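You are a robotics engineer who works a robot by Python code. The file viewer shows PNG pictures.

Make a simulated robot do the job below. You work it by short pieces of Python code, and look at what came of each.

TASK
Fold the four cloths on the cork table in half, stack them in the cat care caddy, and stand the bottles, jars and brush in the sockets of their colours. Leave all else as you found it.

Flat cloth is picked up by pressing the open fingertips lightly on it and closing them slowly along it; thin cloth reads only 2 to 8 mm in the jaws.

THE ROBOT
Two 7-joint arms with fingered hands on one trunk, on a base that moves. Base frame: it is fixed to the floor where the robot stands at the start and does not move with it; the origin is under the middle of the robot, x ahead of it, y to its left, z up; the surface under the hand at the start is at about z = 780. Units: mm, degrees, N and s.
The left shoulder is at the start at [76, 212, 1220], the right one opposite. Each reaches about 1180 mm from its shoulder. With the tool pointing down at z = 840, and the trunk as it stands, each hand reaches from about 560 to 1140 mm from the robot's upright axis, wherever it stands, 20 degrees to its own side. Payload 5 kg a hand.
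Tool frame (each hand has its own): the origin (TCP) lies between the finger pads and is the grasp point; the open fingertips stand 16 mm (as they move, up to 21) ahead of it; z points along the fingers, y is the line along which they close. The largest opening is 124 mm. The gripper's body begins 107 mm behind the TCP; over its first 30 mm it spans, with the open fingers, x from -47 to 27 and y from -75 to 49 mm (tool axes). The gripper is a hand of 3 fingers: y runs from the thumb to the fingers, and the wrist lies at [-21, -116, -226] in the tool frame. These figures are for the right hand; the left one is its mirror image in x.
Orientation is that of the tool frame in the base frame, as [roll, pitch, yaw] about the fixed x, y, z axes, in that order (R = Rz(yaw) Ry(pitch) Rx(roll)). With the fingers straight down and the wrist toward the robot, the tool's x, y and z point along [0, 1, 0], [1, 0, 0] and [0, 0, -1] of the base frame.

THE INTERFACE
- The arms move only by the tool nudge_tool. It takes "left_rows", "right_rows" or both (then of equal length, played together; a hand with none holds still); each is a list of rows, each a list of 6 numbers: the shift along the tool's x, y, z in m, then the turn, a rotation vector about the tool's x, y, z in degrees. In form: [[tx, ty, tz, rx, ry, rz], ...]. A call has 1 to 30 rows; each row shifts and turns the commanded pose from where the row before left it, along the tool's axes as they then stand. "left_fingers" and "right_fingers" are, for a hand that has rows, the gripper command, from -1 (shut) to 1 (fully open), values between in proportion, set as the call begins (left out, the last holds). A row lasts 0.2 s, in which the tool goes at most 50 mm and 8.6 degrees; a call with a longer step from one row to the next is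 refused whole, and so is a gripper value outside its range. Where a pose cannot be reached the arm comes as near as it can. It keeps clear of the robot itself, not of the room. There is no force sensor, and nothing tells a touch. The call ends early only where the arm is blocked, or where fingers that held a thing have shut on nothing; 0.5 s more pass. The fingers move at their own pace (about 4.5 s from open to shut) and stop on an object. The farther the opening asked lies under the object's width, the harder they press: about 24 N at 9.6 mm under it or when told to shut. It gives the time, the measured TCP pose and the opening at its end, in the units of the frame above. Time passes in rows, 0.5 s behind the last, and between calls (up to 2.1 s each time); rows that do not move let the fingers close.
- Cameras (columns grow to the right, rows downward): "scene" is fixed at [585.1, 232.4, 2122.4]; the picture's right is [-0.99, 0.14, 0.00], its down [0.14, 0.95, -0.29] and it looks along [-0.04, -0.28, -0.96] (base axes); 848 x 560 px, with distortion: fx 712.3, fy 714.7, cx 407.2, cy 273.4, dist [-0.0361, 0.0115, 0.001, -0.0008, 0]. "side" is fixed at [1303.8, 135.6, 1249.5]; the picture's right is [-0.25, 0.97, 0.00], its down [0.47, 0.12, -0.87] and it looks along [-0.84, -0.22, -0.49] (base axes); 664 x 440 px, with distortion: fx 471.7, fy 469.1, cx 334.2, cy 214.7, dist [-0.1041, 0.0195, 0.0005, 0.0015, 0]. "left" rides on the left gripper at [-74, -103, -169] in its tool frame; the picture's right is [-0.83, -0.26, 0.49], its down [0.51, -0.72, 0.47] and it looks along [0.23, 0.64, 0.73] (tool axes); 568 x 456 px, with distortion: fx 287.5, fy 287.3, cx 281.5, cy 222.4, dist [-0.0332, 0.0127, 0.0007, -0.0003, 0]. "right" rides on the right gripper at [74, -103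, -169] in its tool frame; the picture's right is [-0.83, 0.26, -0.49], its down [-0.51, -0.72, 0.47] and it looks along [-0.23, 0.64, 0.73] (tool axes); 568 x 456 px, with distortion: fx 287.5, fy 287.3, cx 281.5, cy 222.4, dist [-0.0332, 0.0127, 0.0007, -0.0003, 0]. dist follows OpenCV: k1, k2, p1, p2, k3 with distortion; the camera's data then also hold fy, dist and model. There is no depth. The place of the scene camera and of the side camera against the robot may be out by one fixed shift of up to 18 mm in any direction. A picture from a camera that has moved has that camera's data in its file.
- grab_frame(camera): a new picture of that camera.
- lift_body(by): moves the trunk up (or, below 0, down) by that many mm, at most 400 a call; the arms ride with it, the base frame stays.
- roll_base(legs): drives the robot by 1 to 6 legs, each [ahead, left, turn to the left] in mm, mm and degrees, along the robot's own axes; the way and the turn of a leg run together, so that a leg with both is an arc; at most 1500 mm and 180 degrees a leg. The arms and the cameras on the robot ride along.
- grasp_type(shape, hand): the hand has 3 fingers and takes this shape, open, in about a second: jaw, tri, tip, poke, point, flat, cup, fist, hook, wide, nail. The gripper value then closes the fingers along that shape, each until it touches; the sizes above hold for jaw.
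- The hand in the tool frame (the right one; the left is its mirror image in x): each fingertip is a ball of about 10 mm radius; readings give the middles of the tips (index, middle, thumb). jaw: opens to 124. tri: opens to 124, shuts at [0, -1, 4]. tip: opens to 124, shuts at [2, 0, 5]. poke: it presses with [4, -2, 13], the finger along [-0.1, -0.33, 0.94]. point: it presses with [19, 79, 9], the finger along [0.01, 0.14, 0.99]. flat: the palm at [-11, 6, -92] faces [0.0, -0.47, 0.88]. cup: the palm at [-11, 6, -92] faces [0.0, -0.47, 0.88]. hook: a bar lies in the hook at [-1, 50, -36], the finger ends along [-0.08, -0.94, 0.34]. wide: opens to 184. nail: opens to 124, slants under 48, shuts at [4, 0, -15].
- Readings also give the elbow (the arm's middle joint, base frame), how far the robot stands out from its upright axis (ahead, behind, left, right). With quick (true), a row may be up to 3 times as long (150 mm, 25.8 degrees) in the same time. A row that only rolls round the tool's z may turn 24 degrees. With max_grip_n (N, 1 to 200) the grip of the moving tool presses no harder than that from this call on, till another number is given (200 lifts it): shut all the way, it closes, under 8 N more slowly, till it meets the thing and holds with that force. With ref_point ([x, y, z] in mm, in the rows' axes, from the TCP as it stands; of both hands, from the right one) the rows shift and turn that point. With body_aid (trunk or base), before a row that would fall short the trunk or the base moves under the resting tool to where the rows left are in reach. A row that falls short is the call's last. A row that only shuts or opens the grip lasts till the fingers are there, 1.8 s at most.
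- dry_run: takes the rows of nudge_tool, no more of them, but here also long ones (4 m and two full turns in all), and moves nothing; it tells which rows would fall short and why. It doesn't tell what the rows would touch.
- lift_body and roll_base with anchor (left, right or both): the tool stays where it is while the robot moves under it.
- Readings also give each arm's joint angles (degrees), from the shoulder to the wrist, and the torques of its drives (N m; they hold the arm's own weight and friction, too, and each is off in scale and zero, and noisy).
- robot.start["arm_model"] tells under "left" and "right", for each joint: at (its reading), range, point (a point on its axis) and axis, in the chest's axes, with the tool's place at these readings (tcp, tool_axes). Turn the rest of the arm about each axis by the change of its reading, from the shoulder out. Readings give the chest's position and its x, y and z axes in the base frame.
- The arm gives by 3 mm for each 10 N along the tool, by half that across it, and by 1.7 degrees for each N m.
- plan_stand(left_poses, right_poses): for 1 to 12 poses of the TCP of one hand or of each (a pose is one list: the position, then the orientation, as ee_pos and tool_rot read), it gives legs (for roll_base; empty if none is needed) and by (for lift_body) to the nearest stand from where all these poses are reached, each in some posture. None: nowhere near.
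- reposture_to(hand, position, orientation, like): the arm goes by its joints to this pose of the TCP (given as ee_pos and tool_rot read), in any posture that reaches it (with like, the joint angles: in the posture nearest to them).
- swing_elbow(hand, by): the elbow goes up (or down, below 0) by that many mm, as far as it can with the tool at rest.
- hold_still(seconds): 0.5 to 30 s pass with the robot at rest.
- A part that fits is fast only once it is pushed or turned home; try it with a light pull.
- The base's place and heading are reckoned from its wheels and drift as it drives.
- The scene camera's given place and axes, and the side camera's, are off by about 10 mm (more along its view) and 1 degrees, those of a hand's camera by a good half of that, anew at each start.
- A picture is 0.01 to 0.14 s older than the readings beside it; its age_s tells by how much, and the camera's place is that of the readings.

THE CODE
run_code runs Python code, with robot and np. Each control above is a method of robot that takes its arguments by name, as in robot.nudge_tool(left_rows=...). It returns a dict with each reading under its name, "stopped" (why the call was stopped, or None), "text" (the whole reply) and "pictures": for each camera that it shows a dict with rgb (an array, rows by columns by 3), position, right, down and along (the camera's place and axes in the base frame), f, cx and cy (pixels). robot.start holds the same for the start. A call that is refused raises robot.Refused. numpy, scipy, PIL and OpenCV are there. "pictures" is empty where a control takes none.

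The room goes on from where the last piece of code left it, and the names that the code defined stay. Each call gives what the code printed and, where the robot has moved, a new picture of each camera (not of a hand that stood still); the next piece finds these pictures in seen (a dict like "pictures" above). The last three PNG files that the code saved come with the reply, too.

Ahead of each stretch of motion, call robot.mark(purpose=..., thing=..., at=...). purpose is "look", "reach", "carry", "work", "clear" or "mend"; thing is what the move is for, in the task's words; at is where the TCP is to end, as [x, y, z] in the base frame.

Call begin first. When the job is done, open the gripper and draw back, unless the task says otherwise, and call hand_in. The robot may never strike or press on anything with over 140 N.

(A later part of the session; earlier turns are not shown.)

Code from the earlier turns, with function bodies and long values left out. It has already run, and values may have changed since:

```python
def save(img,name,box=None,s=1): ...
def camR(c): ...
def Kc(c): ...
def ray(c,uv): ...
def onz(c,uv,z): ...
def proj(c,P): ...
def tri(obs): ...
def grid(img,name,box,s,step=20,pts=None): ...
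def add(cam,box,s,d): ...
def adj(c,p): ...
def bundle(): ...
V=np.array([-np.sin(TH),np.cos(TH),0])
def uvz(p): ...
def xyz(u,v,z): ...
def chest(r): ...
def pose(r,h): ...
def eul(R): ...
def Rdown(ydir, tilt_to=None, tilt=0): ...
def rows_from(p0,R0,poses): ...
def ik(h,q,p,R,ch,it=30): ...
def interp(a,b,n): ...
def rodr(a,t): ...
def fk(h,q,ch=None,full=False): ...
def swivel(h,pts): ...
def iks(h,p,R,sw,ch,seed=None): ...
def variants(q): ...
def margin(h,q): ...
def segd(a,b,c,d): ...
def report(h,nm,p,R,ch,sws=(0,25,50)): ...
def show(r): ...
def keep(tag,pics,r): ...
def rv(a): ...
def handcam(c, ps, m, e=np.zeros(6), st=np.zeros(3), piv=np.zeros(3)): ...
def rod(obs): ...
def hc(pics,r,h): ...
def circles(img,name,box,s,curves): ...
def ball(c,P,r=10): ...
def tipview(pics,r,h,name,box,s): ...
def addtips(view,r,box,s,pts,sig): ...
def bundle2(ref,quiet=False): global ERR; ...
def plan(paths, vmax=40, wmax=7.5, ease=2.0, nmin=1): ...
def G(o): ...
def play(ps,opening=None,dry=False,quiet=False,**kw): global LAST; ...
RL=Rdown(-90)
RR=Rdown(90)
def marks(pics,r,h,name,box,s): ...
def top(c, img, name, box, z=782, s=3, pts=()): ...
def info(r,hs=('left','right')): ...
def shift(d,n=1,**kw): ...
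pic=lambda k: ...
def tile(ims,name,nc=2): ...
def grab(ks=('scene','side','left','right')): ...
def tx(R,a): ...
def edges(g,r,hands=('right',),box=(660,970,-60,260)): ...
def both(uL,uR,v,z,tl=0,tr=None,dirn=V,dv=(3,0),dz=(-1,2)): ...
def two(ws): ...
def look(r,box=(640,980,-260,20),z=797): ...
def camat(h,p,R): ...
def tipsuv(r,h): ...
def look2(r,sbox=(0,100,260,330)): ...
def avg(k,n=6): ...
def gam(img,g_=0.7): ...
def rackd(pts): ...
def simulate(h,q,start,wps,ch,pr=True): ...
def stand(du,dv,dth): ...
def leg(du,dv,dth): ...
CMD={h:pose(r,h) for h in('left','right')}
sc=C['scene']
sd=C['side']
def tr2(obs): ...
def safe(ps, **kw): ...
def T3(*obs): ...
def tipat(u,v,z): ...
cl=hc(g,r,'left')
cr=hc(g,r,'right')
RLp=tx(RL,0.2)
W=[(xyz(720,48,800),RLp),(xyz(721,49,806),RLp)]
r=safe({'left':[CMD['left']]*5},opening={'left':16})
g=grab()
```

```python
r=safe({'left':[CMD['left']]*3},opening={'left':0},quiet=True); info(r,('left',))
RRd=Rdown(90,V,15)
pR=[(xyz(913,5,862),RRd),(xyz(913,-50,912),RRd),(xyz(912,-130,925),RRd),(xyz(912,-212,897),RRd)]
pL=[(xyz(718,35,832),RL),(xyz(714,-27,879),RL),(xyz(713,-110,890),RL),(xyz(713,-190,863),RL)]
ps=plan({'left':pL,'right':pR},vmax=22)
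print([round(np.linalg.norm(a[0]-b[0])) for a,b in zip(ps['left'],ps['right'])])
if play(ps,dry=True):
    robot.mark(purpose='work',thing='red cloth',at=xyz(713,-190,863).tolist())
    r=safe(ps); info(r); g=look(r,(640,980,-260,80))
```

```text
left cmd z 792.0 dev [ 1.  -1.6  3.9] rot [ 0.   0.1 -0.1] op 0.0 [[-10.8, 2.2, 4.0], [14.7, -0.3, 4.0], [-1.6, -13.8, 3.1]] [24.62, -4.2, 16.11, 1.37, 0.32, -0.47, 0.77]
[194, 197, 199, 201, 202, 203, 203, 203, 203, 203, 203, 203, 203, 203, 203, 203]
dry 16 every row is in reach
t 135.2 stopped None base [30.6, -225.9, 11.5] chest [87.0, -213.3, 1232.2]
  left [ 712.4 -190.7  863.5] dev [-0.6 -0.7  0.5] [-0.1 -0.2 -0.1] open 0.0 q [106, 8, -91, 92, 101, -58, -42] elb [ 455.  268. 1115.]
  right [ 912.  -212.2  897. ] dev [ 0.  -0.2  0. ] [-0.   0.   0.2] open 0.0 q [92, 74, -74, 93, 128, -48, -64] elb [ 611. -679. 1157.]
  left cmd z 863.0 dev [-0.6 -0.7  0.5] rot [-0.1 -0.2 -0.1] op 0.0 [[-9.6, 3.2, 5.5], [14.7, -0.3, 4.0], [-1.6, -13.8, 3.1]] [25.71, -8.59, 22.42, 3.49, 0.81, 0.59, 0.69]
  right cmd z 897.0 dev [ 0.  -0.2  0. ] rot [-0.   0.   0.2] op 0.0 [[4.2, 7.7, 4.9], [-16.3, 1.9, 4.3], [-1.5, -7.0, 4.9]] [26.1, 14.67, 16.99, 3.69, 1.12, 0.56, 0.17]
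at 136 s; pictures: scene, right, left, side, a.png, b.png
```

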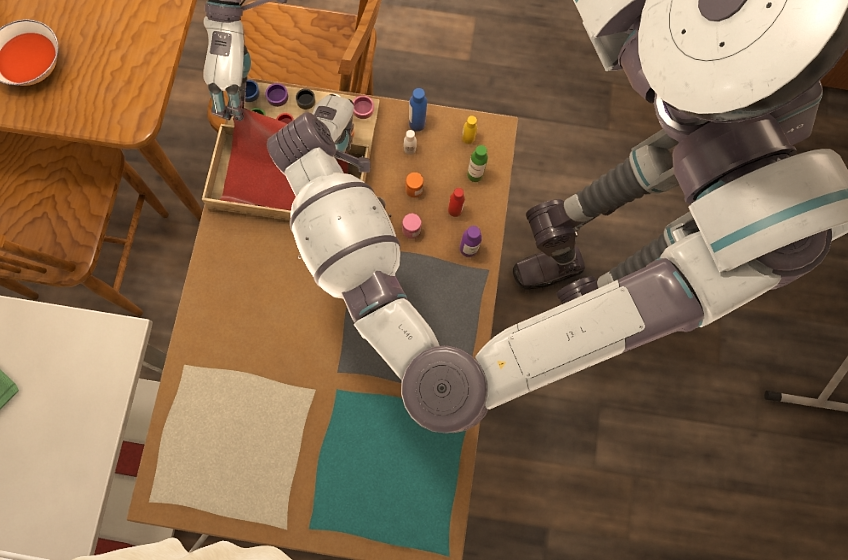

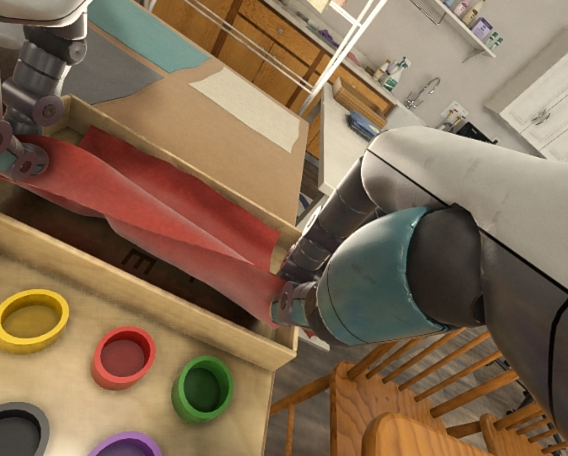

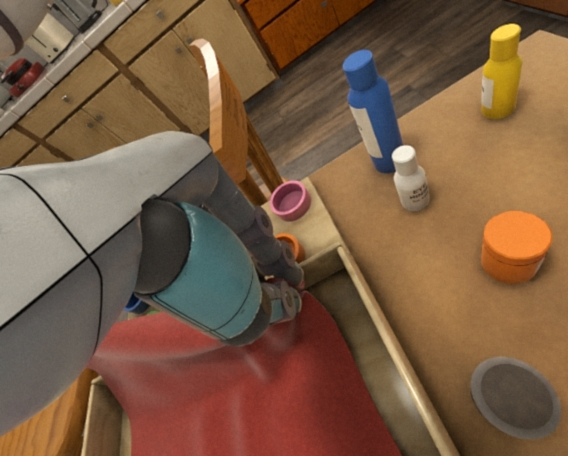

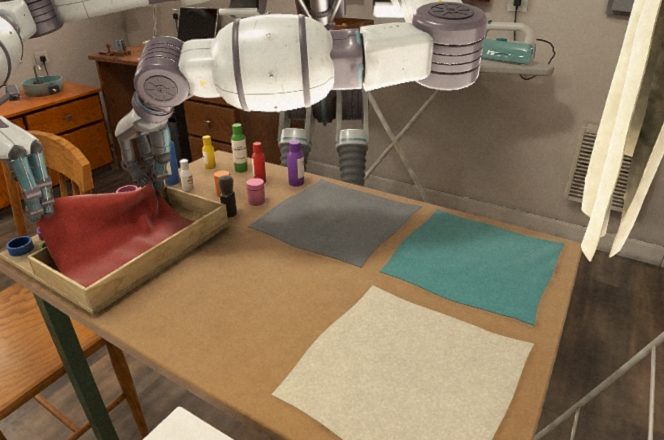

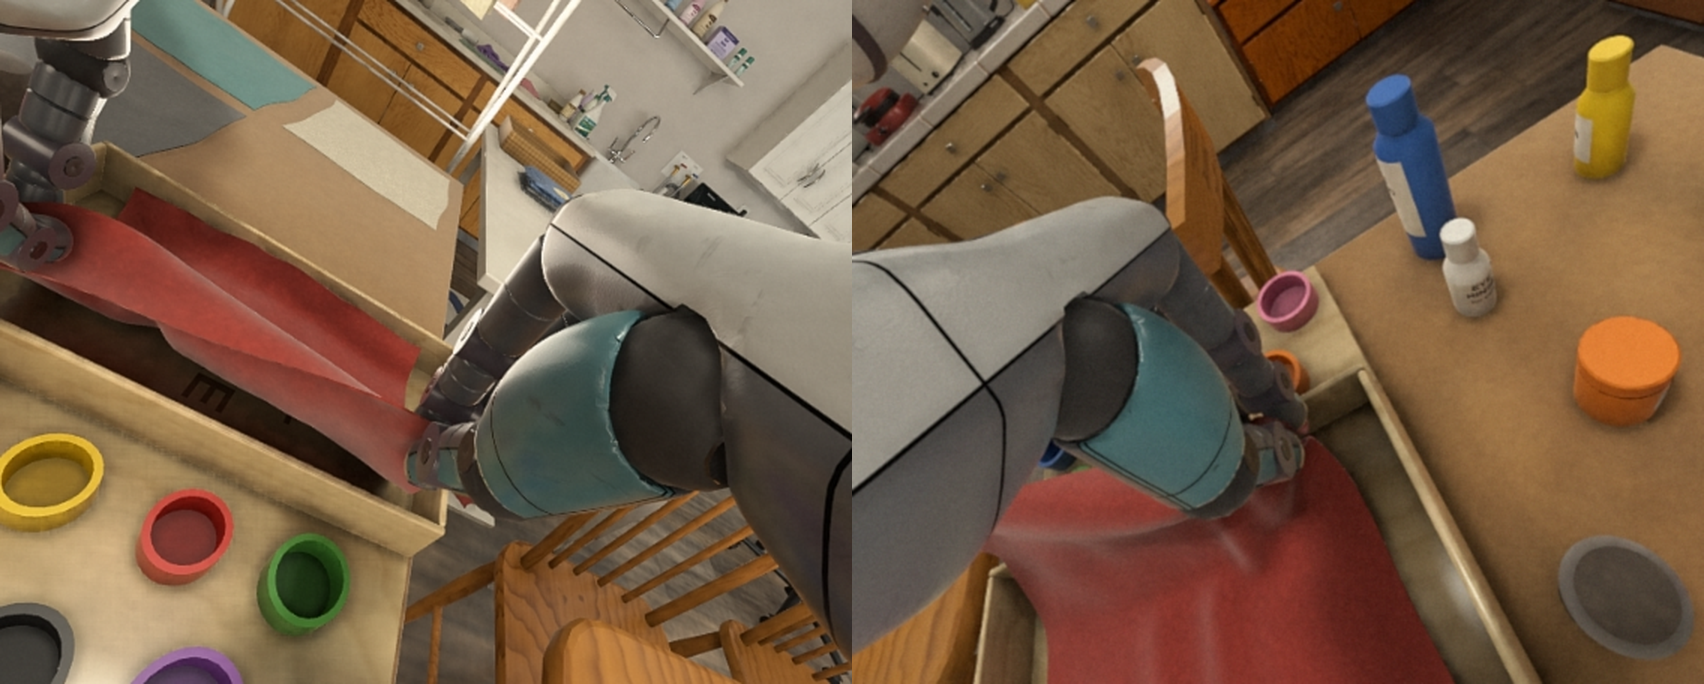

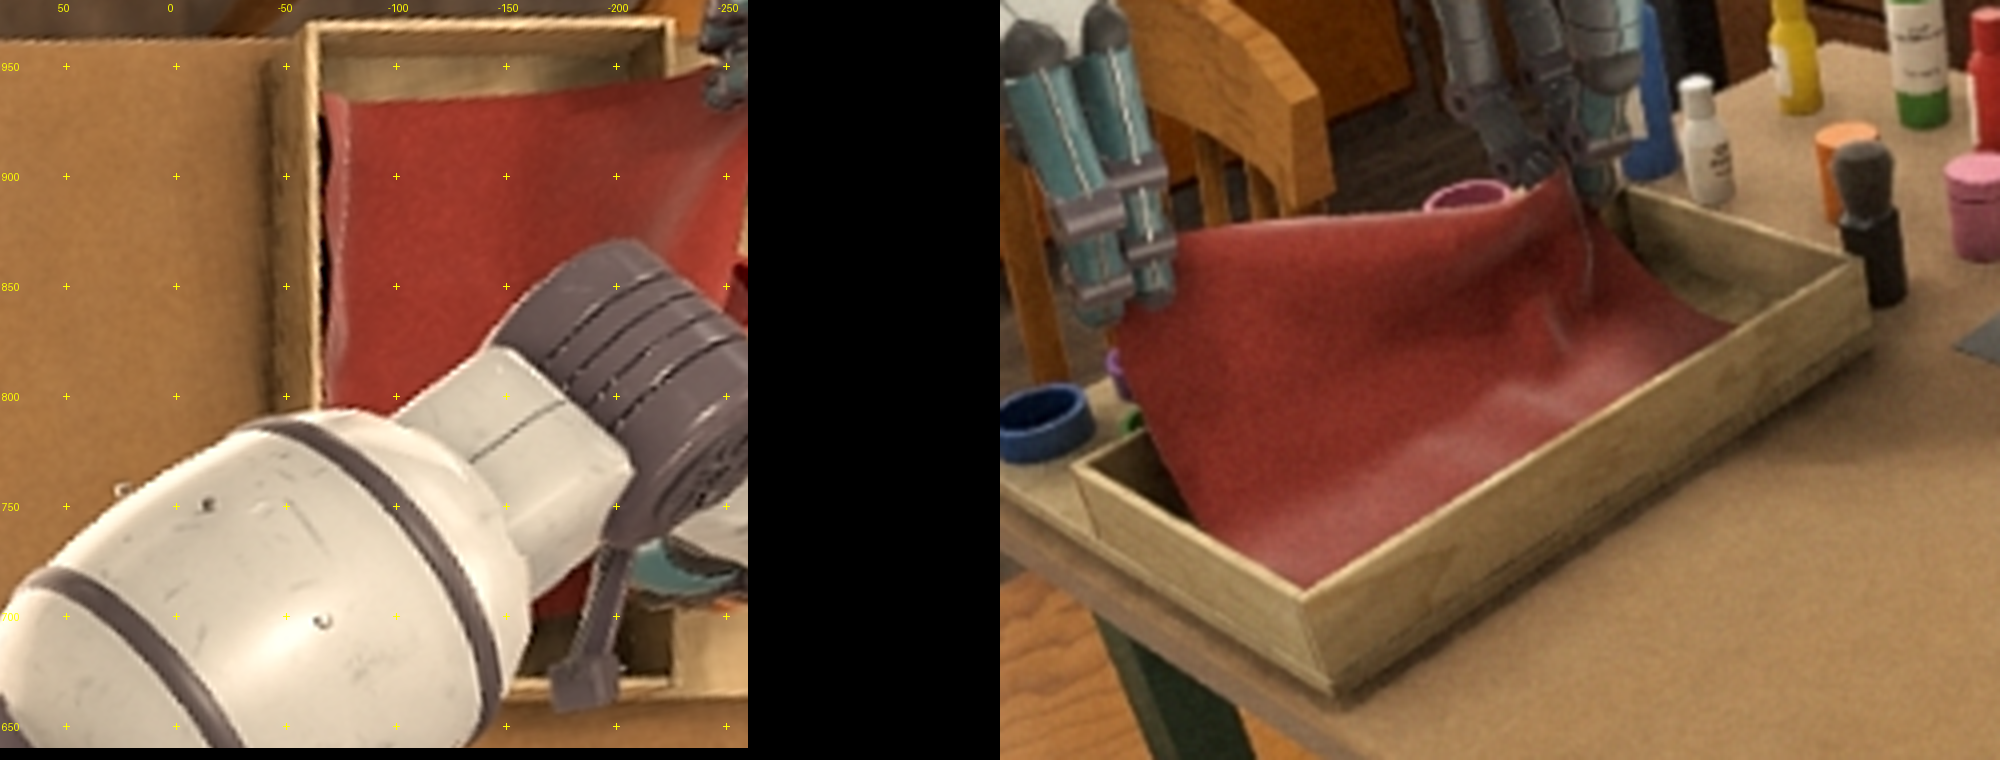

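```python
def onv(c,px,v):
    d=ray(c,px); return c['position']+d*(v-c['position']@V)/(d@V)
a=avg('right'); g['right']=a; cr=hc(g,r,'right')
save(a['rgb'],'a.png',(40,80,320,300),5)
for px in [(91,125),(150,155),(200,180),(279,232)]: print(uvz(onv(cr,px,-57)).round(1))
print('rim',[uvz(onz(cr,px,830)).round(1) for px in [(72,100),(180,160),(290,229)]])
```

```text
[692.2 -57.  814.5]
[758.1 -57.  820.2]
[817.2 -57.  825.8]
[928.6 -57.  819.5]
rim [array([669.8, -57.4, 830. ]), array([787.3, -49.5, 830. ]), array([937.6, -54.3, 830. ])]
at 136 s; pictures: a.png
```

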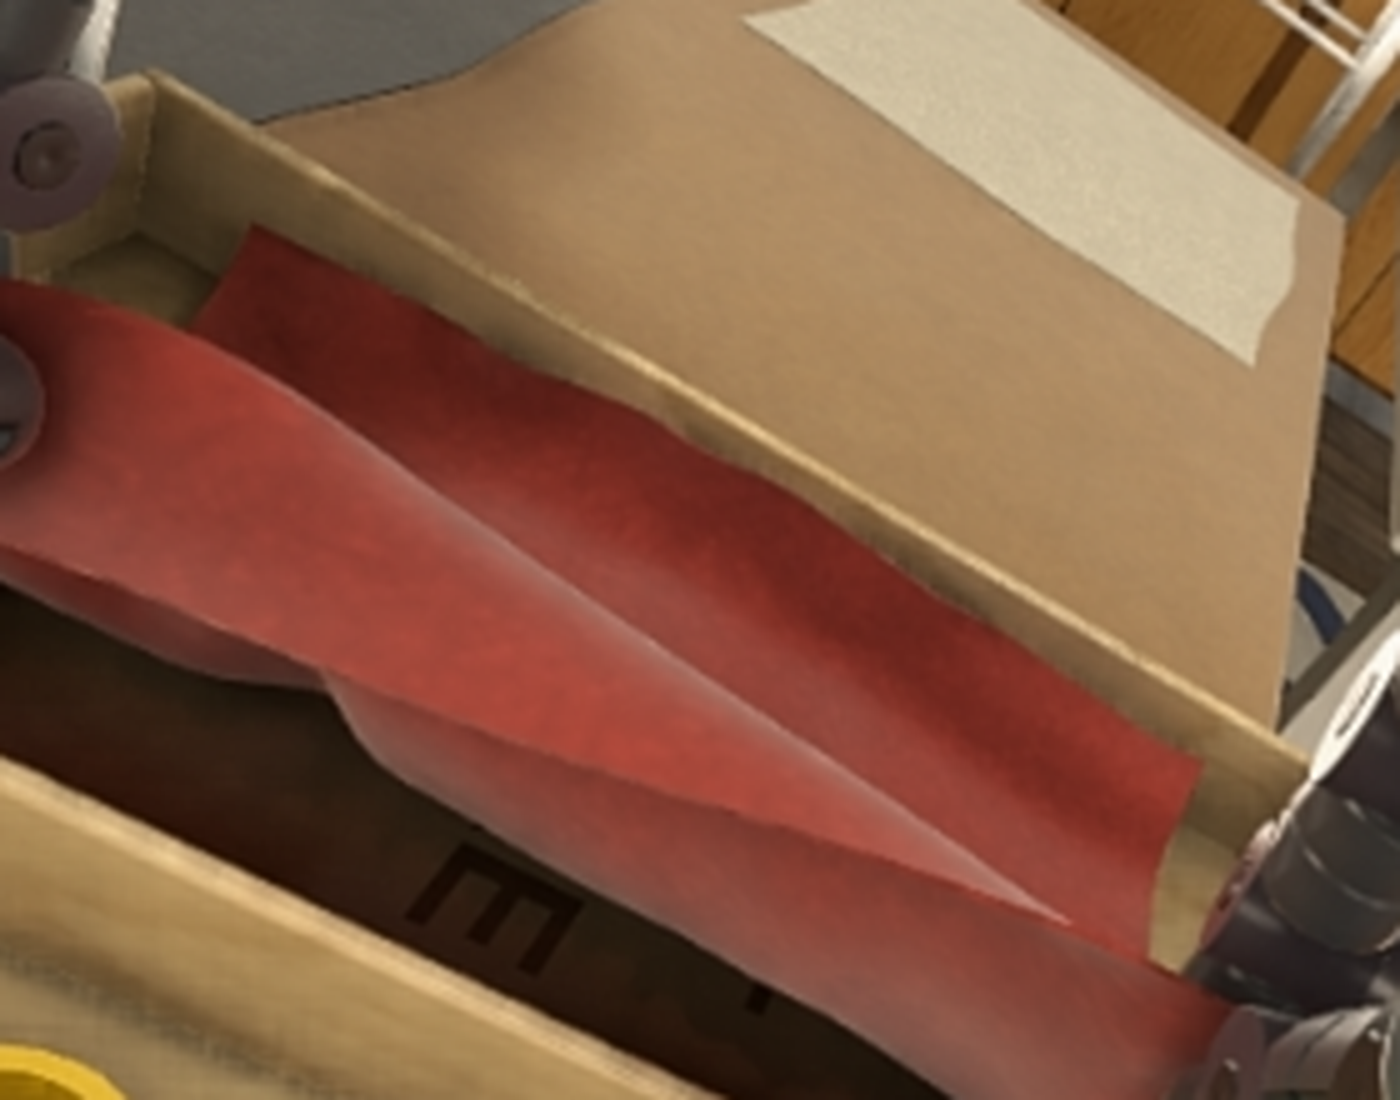

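```python
ps=plan({'left':[(xyz(712,-216,868),RL)],'right':[(xyz(912,-240,903),RRd)]},vmax=12,ease=1)
robot.mark(purpose='work',thing='red cloth',at=xyz(712,-216,868).tolist())
r=safe(ps); g=look(r,(640,980,-260,80)); cr=hc(g,r,'right')
top(cr,g['right']['rgb'],'c.png',(650,970,-140,-20),z=795,s=4)
```

```text
t 137.0 stopped None base [30.6, -225.9, 11.5] chest [86.8, -213.3, 1232.5]
  left [ 711.6 -216.6  869.2] dev [-0.4 -0.6  1.2] [-0.1 -0.2 -0. ] open 0.0 q [106, 6, -92, 91, 101, -57, -40] elb [ 466.  251. 1121.]
  right [ 912.  -239.8  903.1] dev [-0.   0.2  0.1] [-0.   0.   0.2] open 0.0 q [93, 76, -75, 93, 130, -49, -66] elb [ 599. -692. 1167.]
at 137 s; pictures: scene, right, left, side, a.png, b.png, c.png
```

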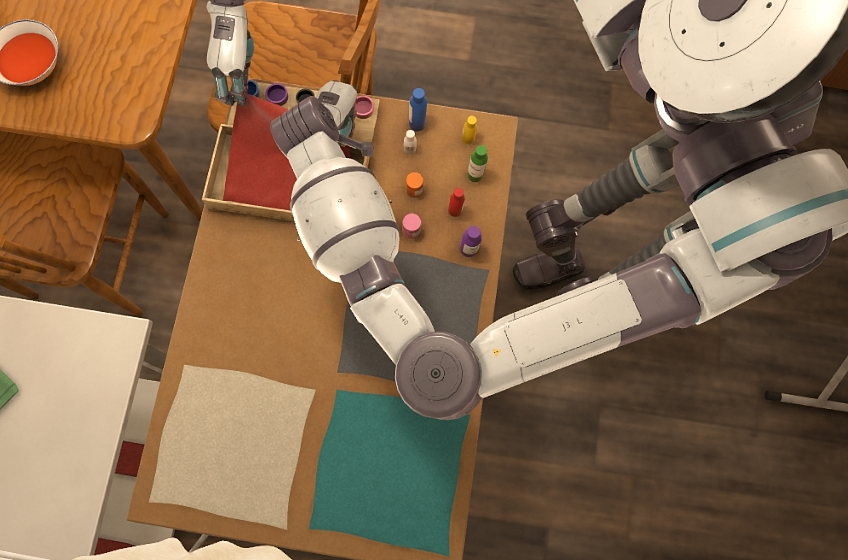

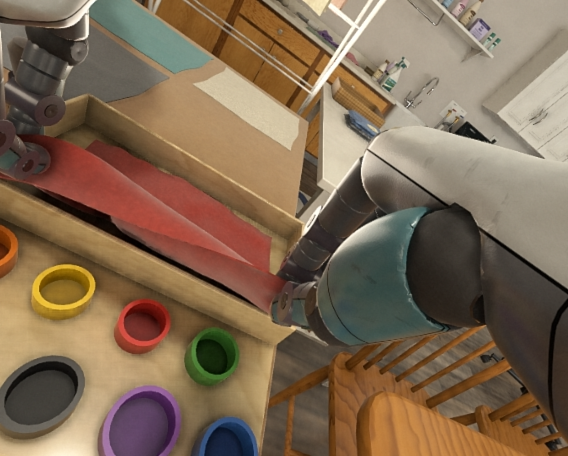

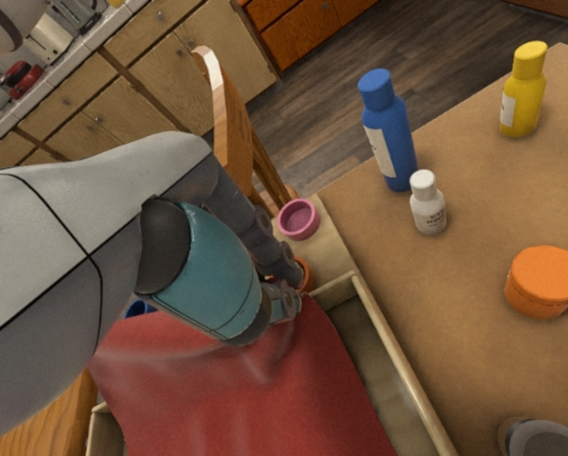

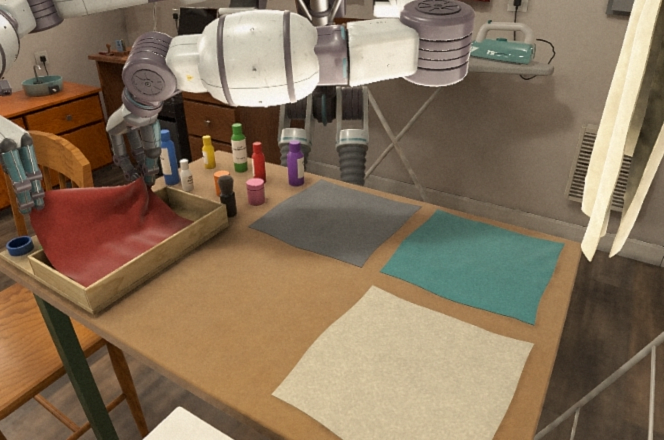

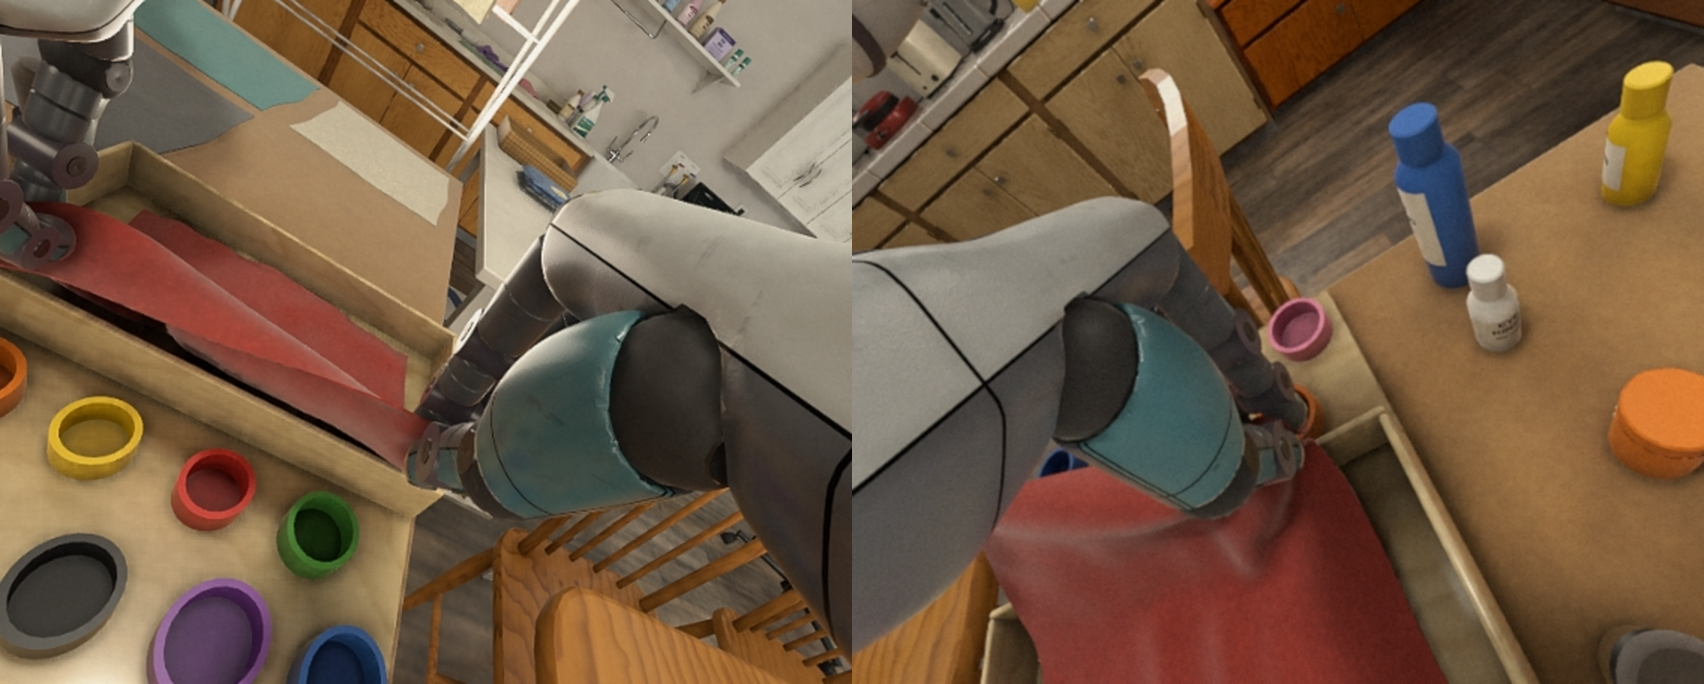

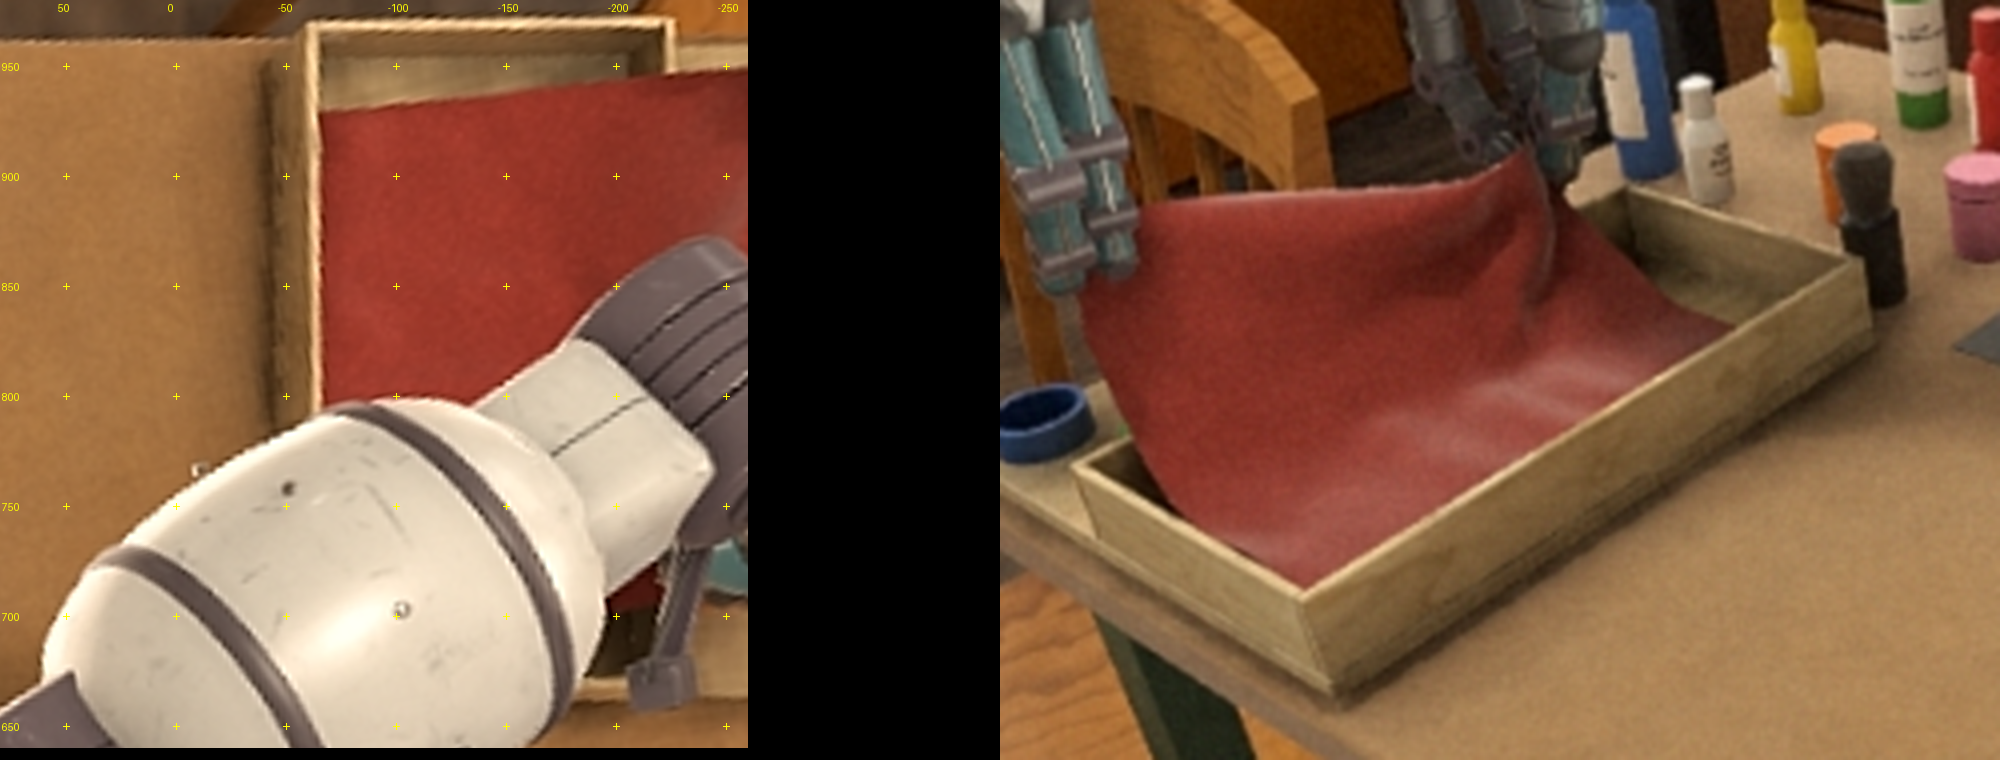

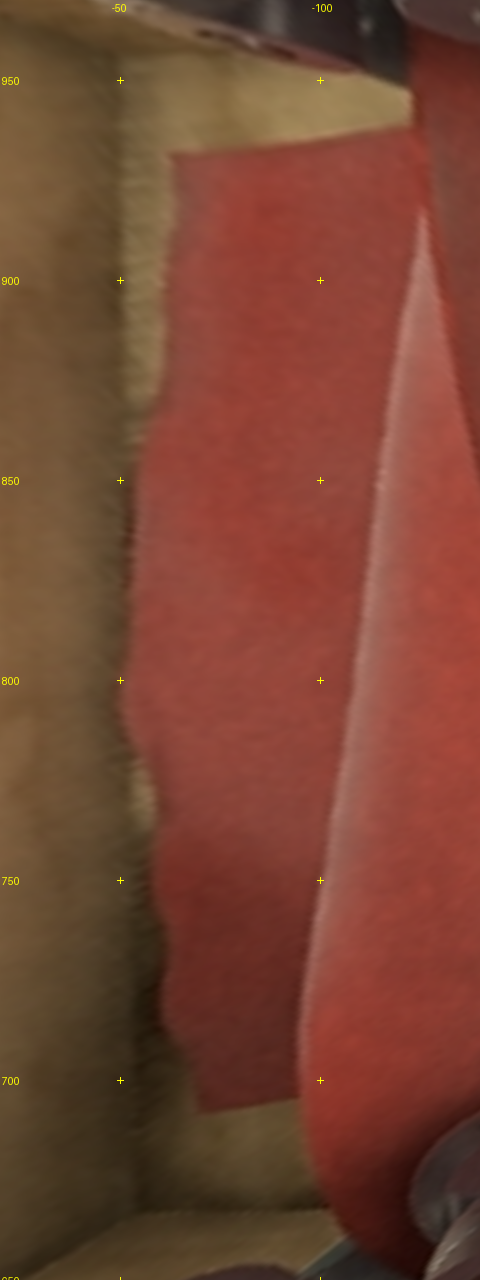

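```python
pR=[(xyz(912,-190,910),Rdown(90,V,8)),(xyz(912,-138,890),RR),(xyz(912,-104,858),RR),(xyz(912,-91,838),RR)]
pL=[(xyz(712,-187,876),RL),(xyz(712,-163,864),RL),(xyz(712,-146,848),RL),(xyz(712,-138,838),RL)]
ps=plan({'left':pL,'right':pR},vmax=16,ease=1.5)
print([round(np.linalg.norm(a[0]-b[0])) for a,b in zip(ps['left'],ps['right'])])
if play(ps,dry=True):
    robot.mark(purpose='work',thing='red cloth',at=xyz(712,-138,838).tolist())
    r=safe(ps); info(r); g=look(r,(640,980,-260,80))
```

```text
[204, 204, 203, 203, 203, 203, 203, 203, 204, 204, 205, 205, 205]
dry 13 every row is in reach
t 140.2 stopped None base [30.6, -225.9, 11.5] chest [87.2, -213.7, 1231.4]
  left [ 711.5 -138.5  838.6] dev [-0.5 -0.5  0.6] [-0.2 -0.2 -0.1] open 0.0 q [104, 13, -91, 92, 102, -59, -47] elb [ 429.  299. 1102.]
  right [911.8 -91.6 837.8] dev [-0.2 -0.6 -0.2] [-0.   0.1  0.1] open 0.0 q [101, 58, -84, 89, 104, -50, -40] elb [ 685. -566. 1139.]
  left cmd z 838.0 dev [-0.5 -0.5  0.6] rot [-0.2 -0.2 -0.1] op 0.0 [[-9.6, 3.2, 5.5], [14.7, -0.3, 4.0], [-1.6, -13.8, 3.1]] [26.75, -8.96, 22.17, 2.48, 0.64, 0.57, 0.67]
  right cmd z 838.0 dev [-0.2 -0.6 -0.2] rot [-0.   0.1  0.1] op 0.0 [[3.9, 7.9, 4.4], [-16.3, 1.9, 4.3], [-1.7, -6.9, 4.5]] [33.01, 6.78, 17.15, 4.1, 0.75, 0.84, 0.13]
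at 140 s; pictures: scene, right, left, side, a.png, b.png
```

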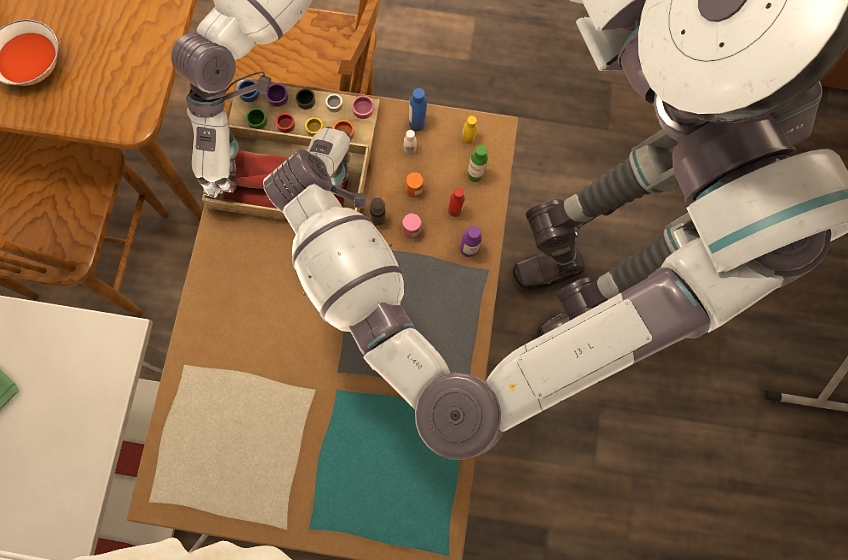

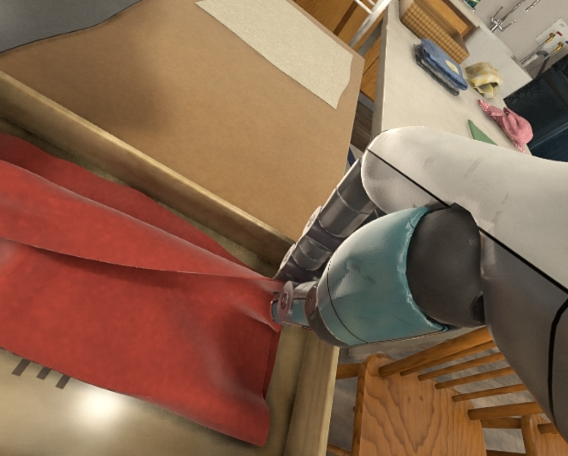

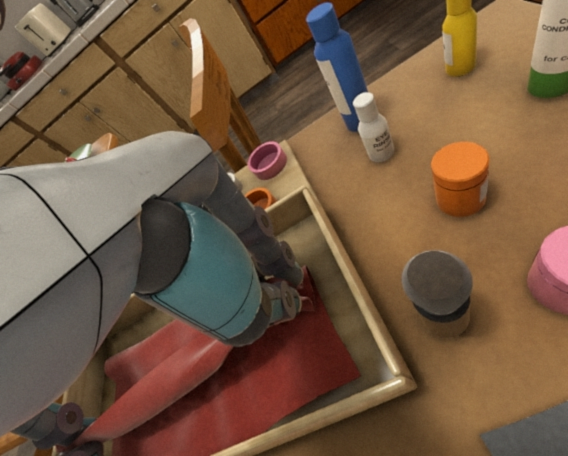

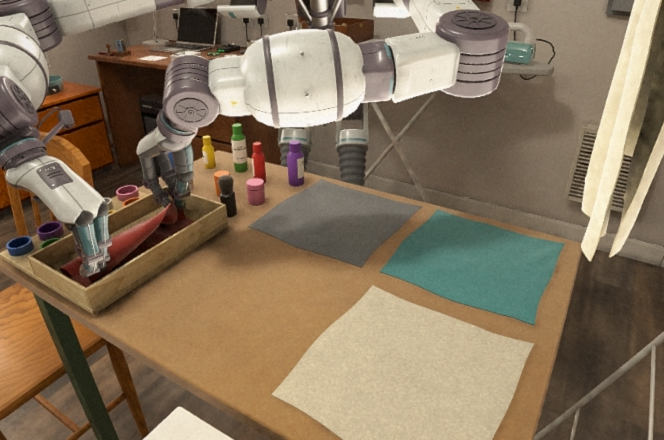

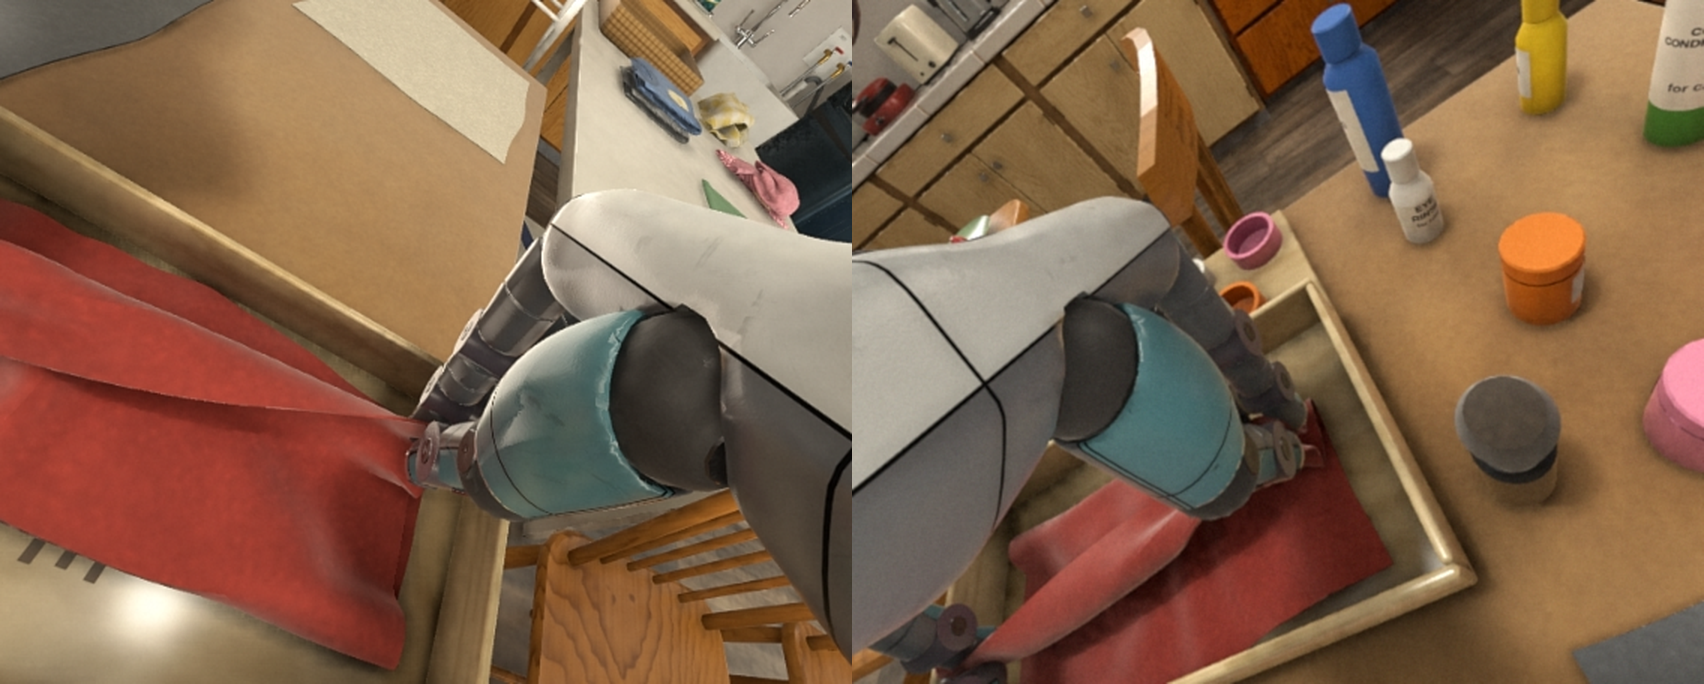

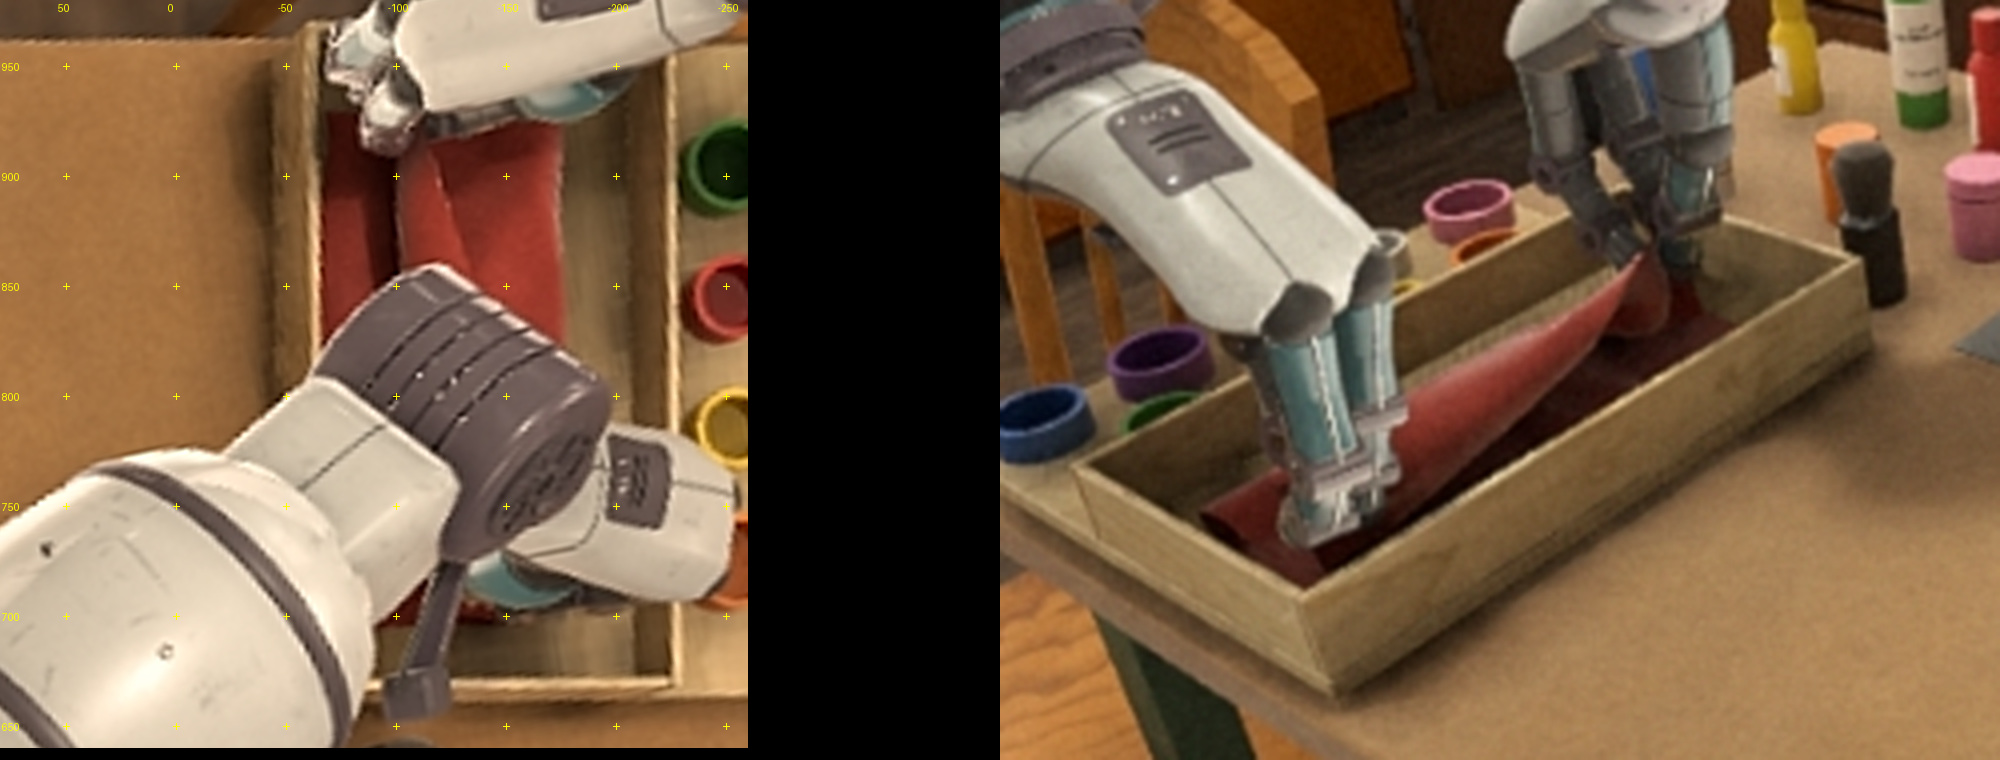

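```python
g={k:avg(k,4) for k in ('scene','side','left','right')}
cr=hc(g,r,'right'); cl=hc(g,r,'left')
box=(660,965,-215,-40)
tile([top(cr,g['right']['rgb'],None,box,z=795,s=3),top(cr,g['right']['rgb'],None,box,z=805,s=3),top(cl,g['left']['rgb'],None,box,z=795,s=3),top(sc,g['scene']['rgb'],None,box,z=805,s=3)],'a.png',4)
save(gam(g['left']['rgb']) if True else 0,'b.png',(40,220,420,456),4.5)
save(g['right']['rgb'],'c.png',(0,120,360,456),4)
print(uvz(cr['position']),uvz(cl['position']))
print('crease far',T3((cr,(264,446)),(cl,(105,364))),T3((cr,(264,446)),(sd,(60,269))))
```

```text
[ 841.4 -176.2  990.7] [ 641.7  -36.7 1005.8]
crease far (array([ 936.9, -169.3,  804.9]), [0.1, 0.1]) (array([ 935.5, -168.8,  805.7]), [1.1, 1.1])
at 140 s; pictures: b.png, c.png
```

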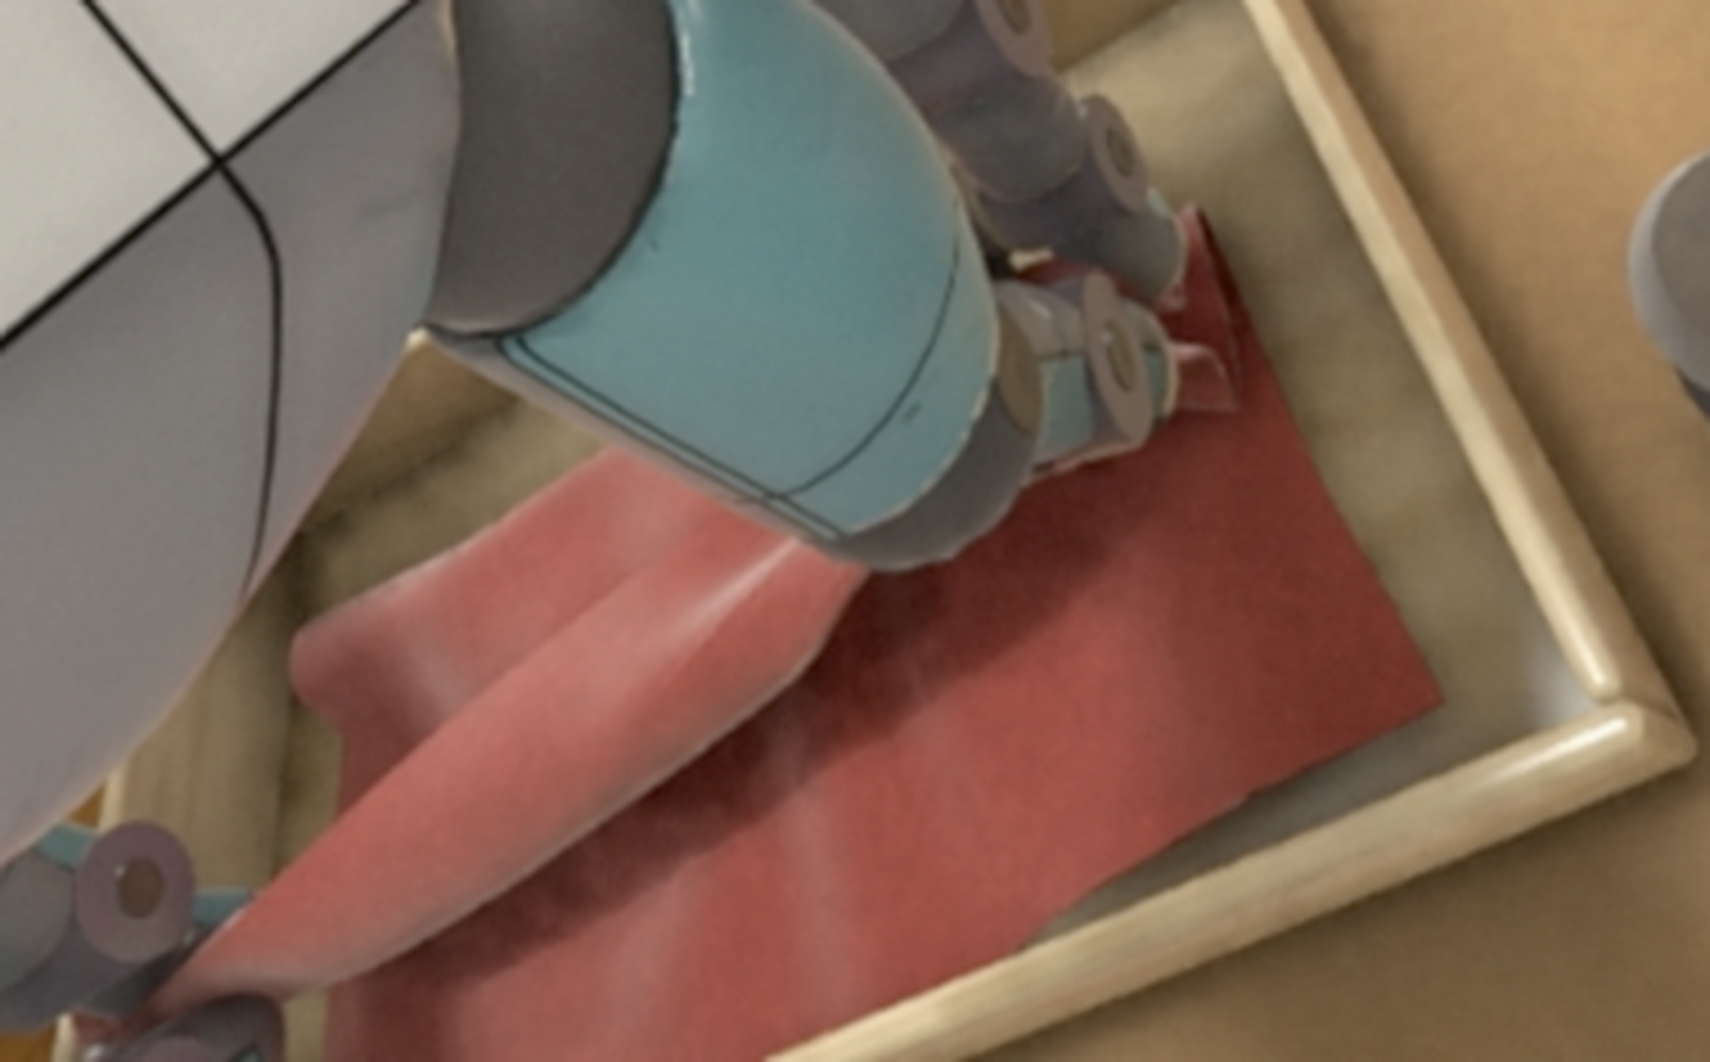

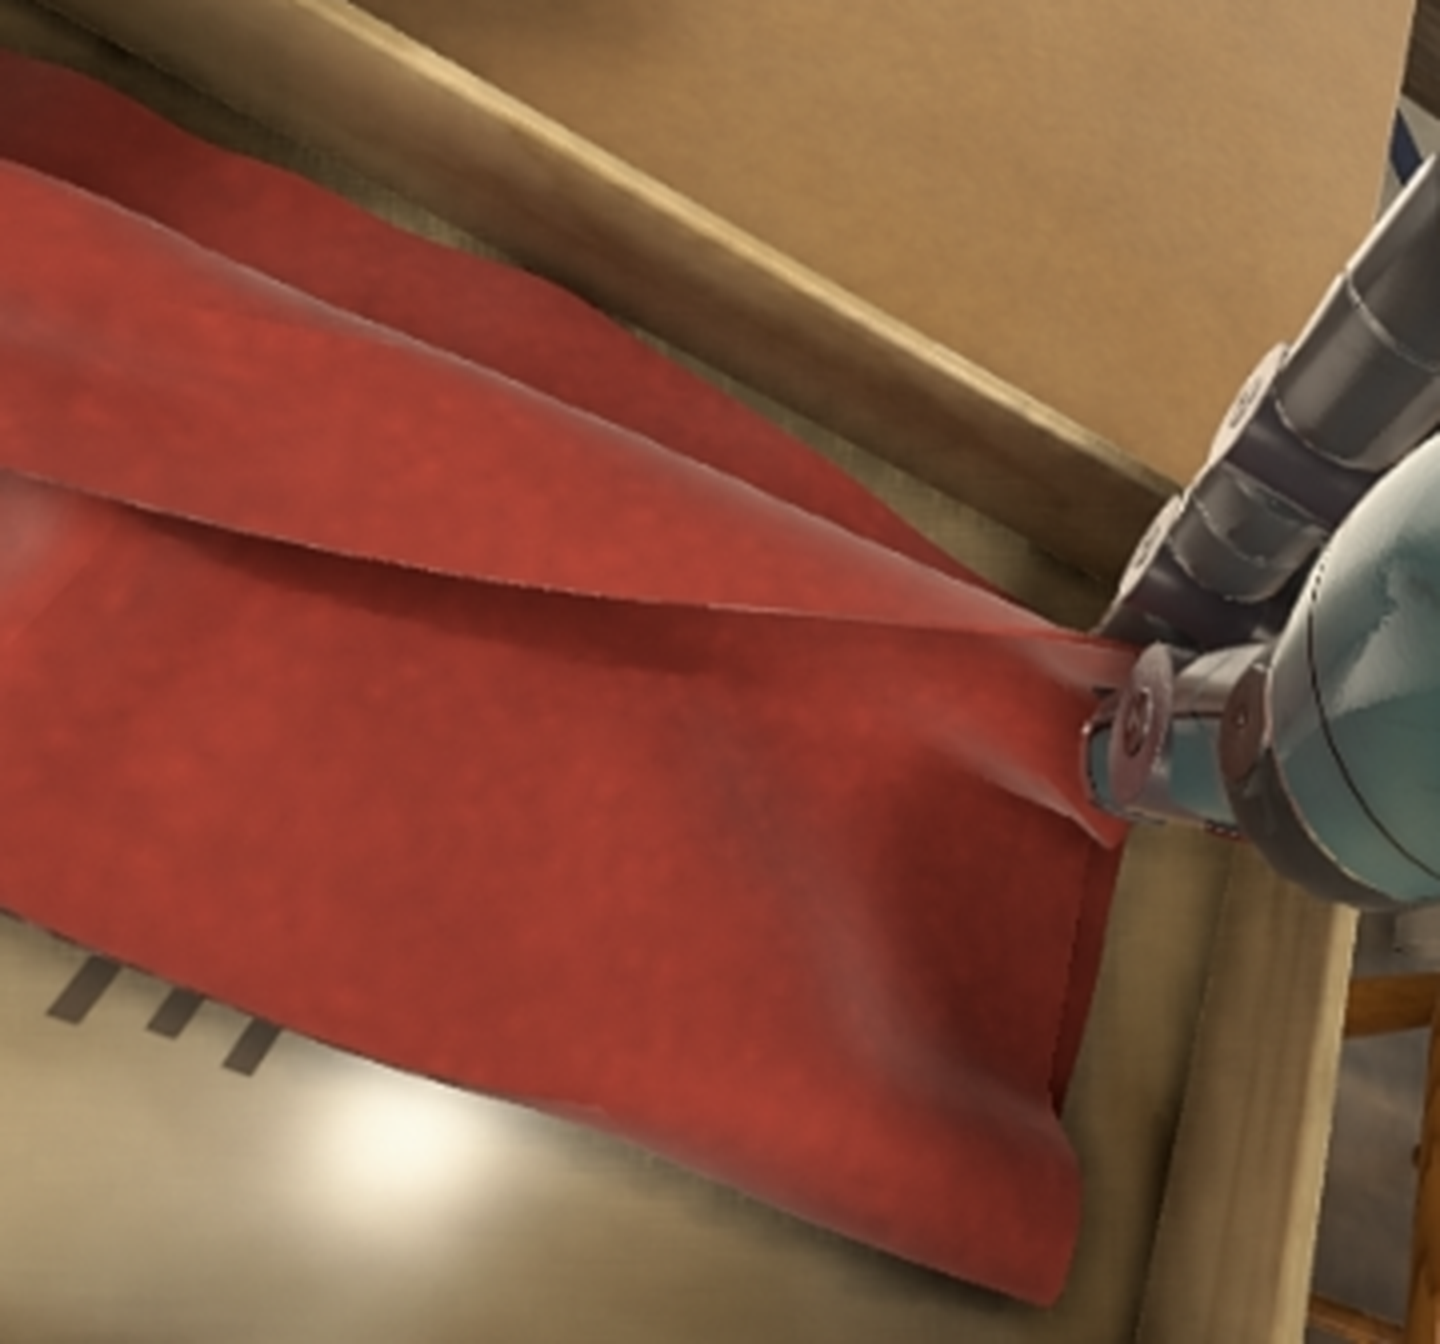

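View a.png

```text
The path a.png is not an absolute path, it should start with `/`. Maybe you meant /a.png?
```

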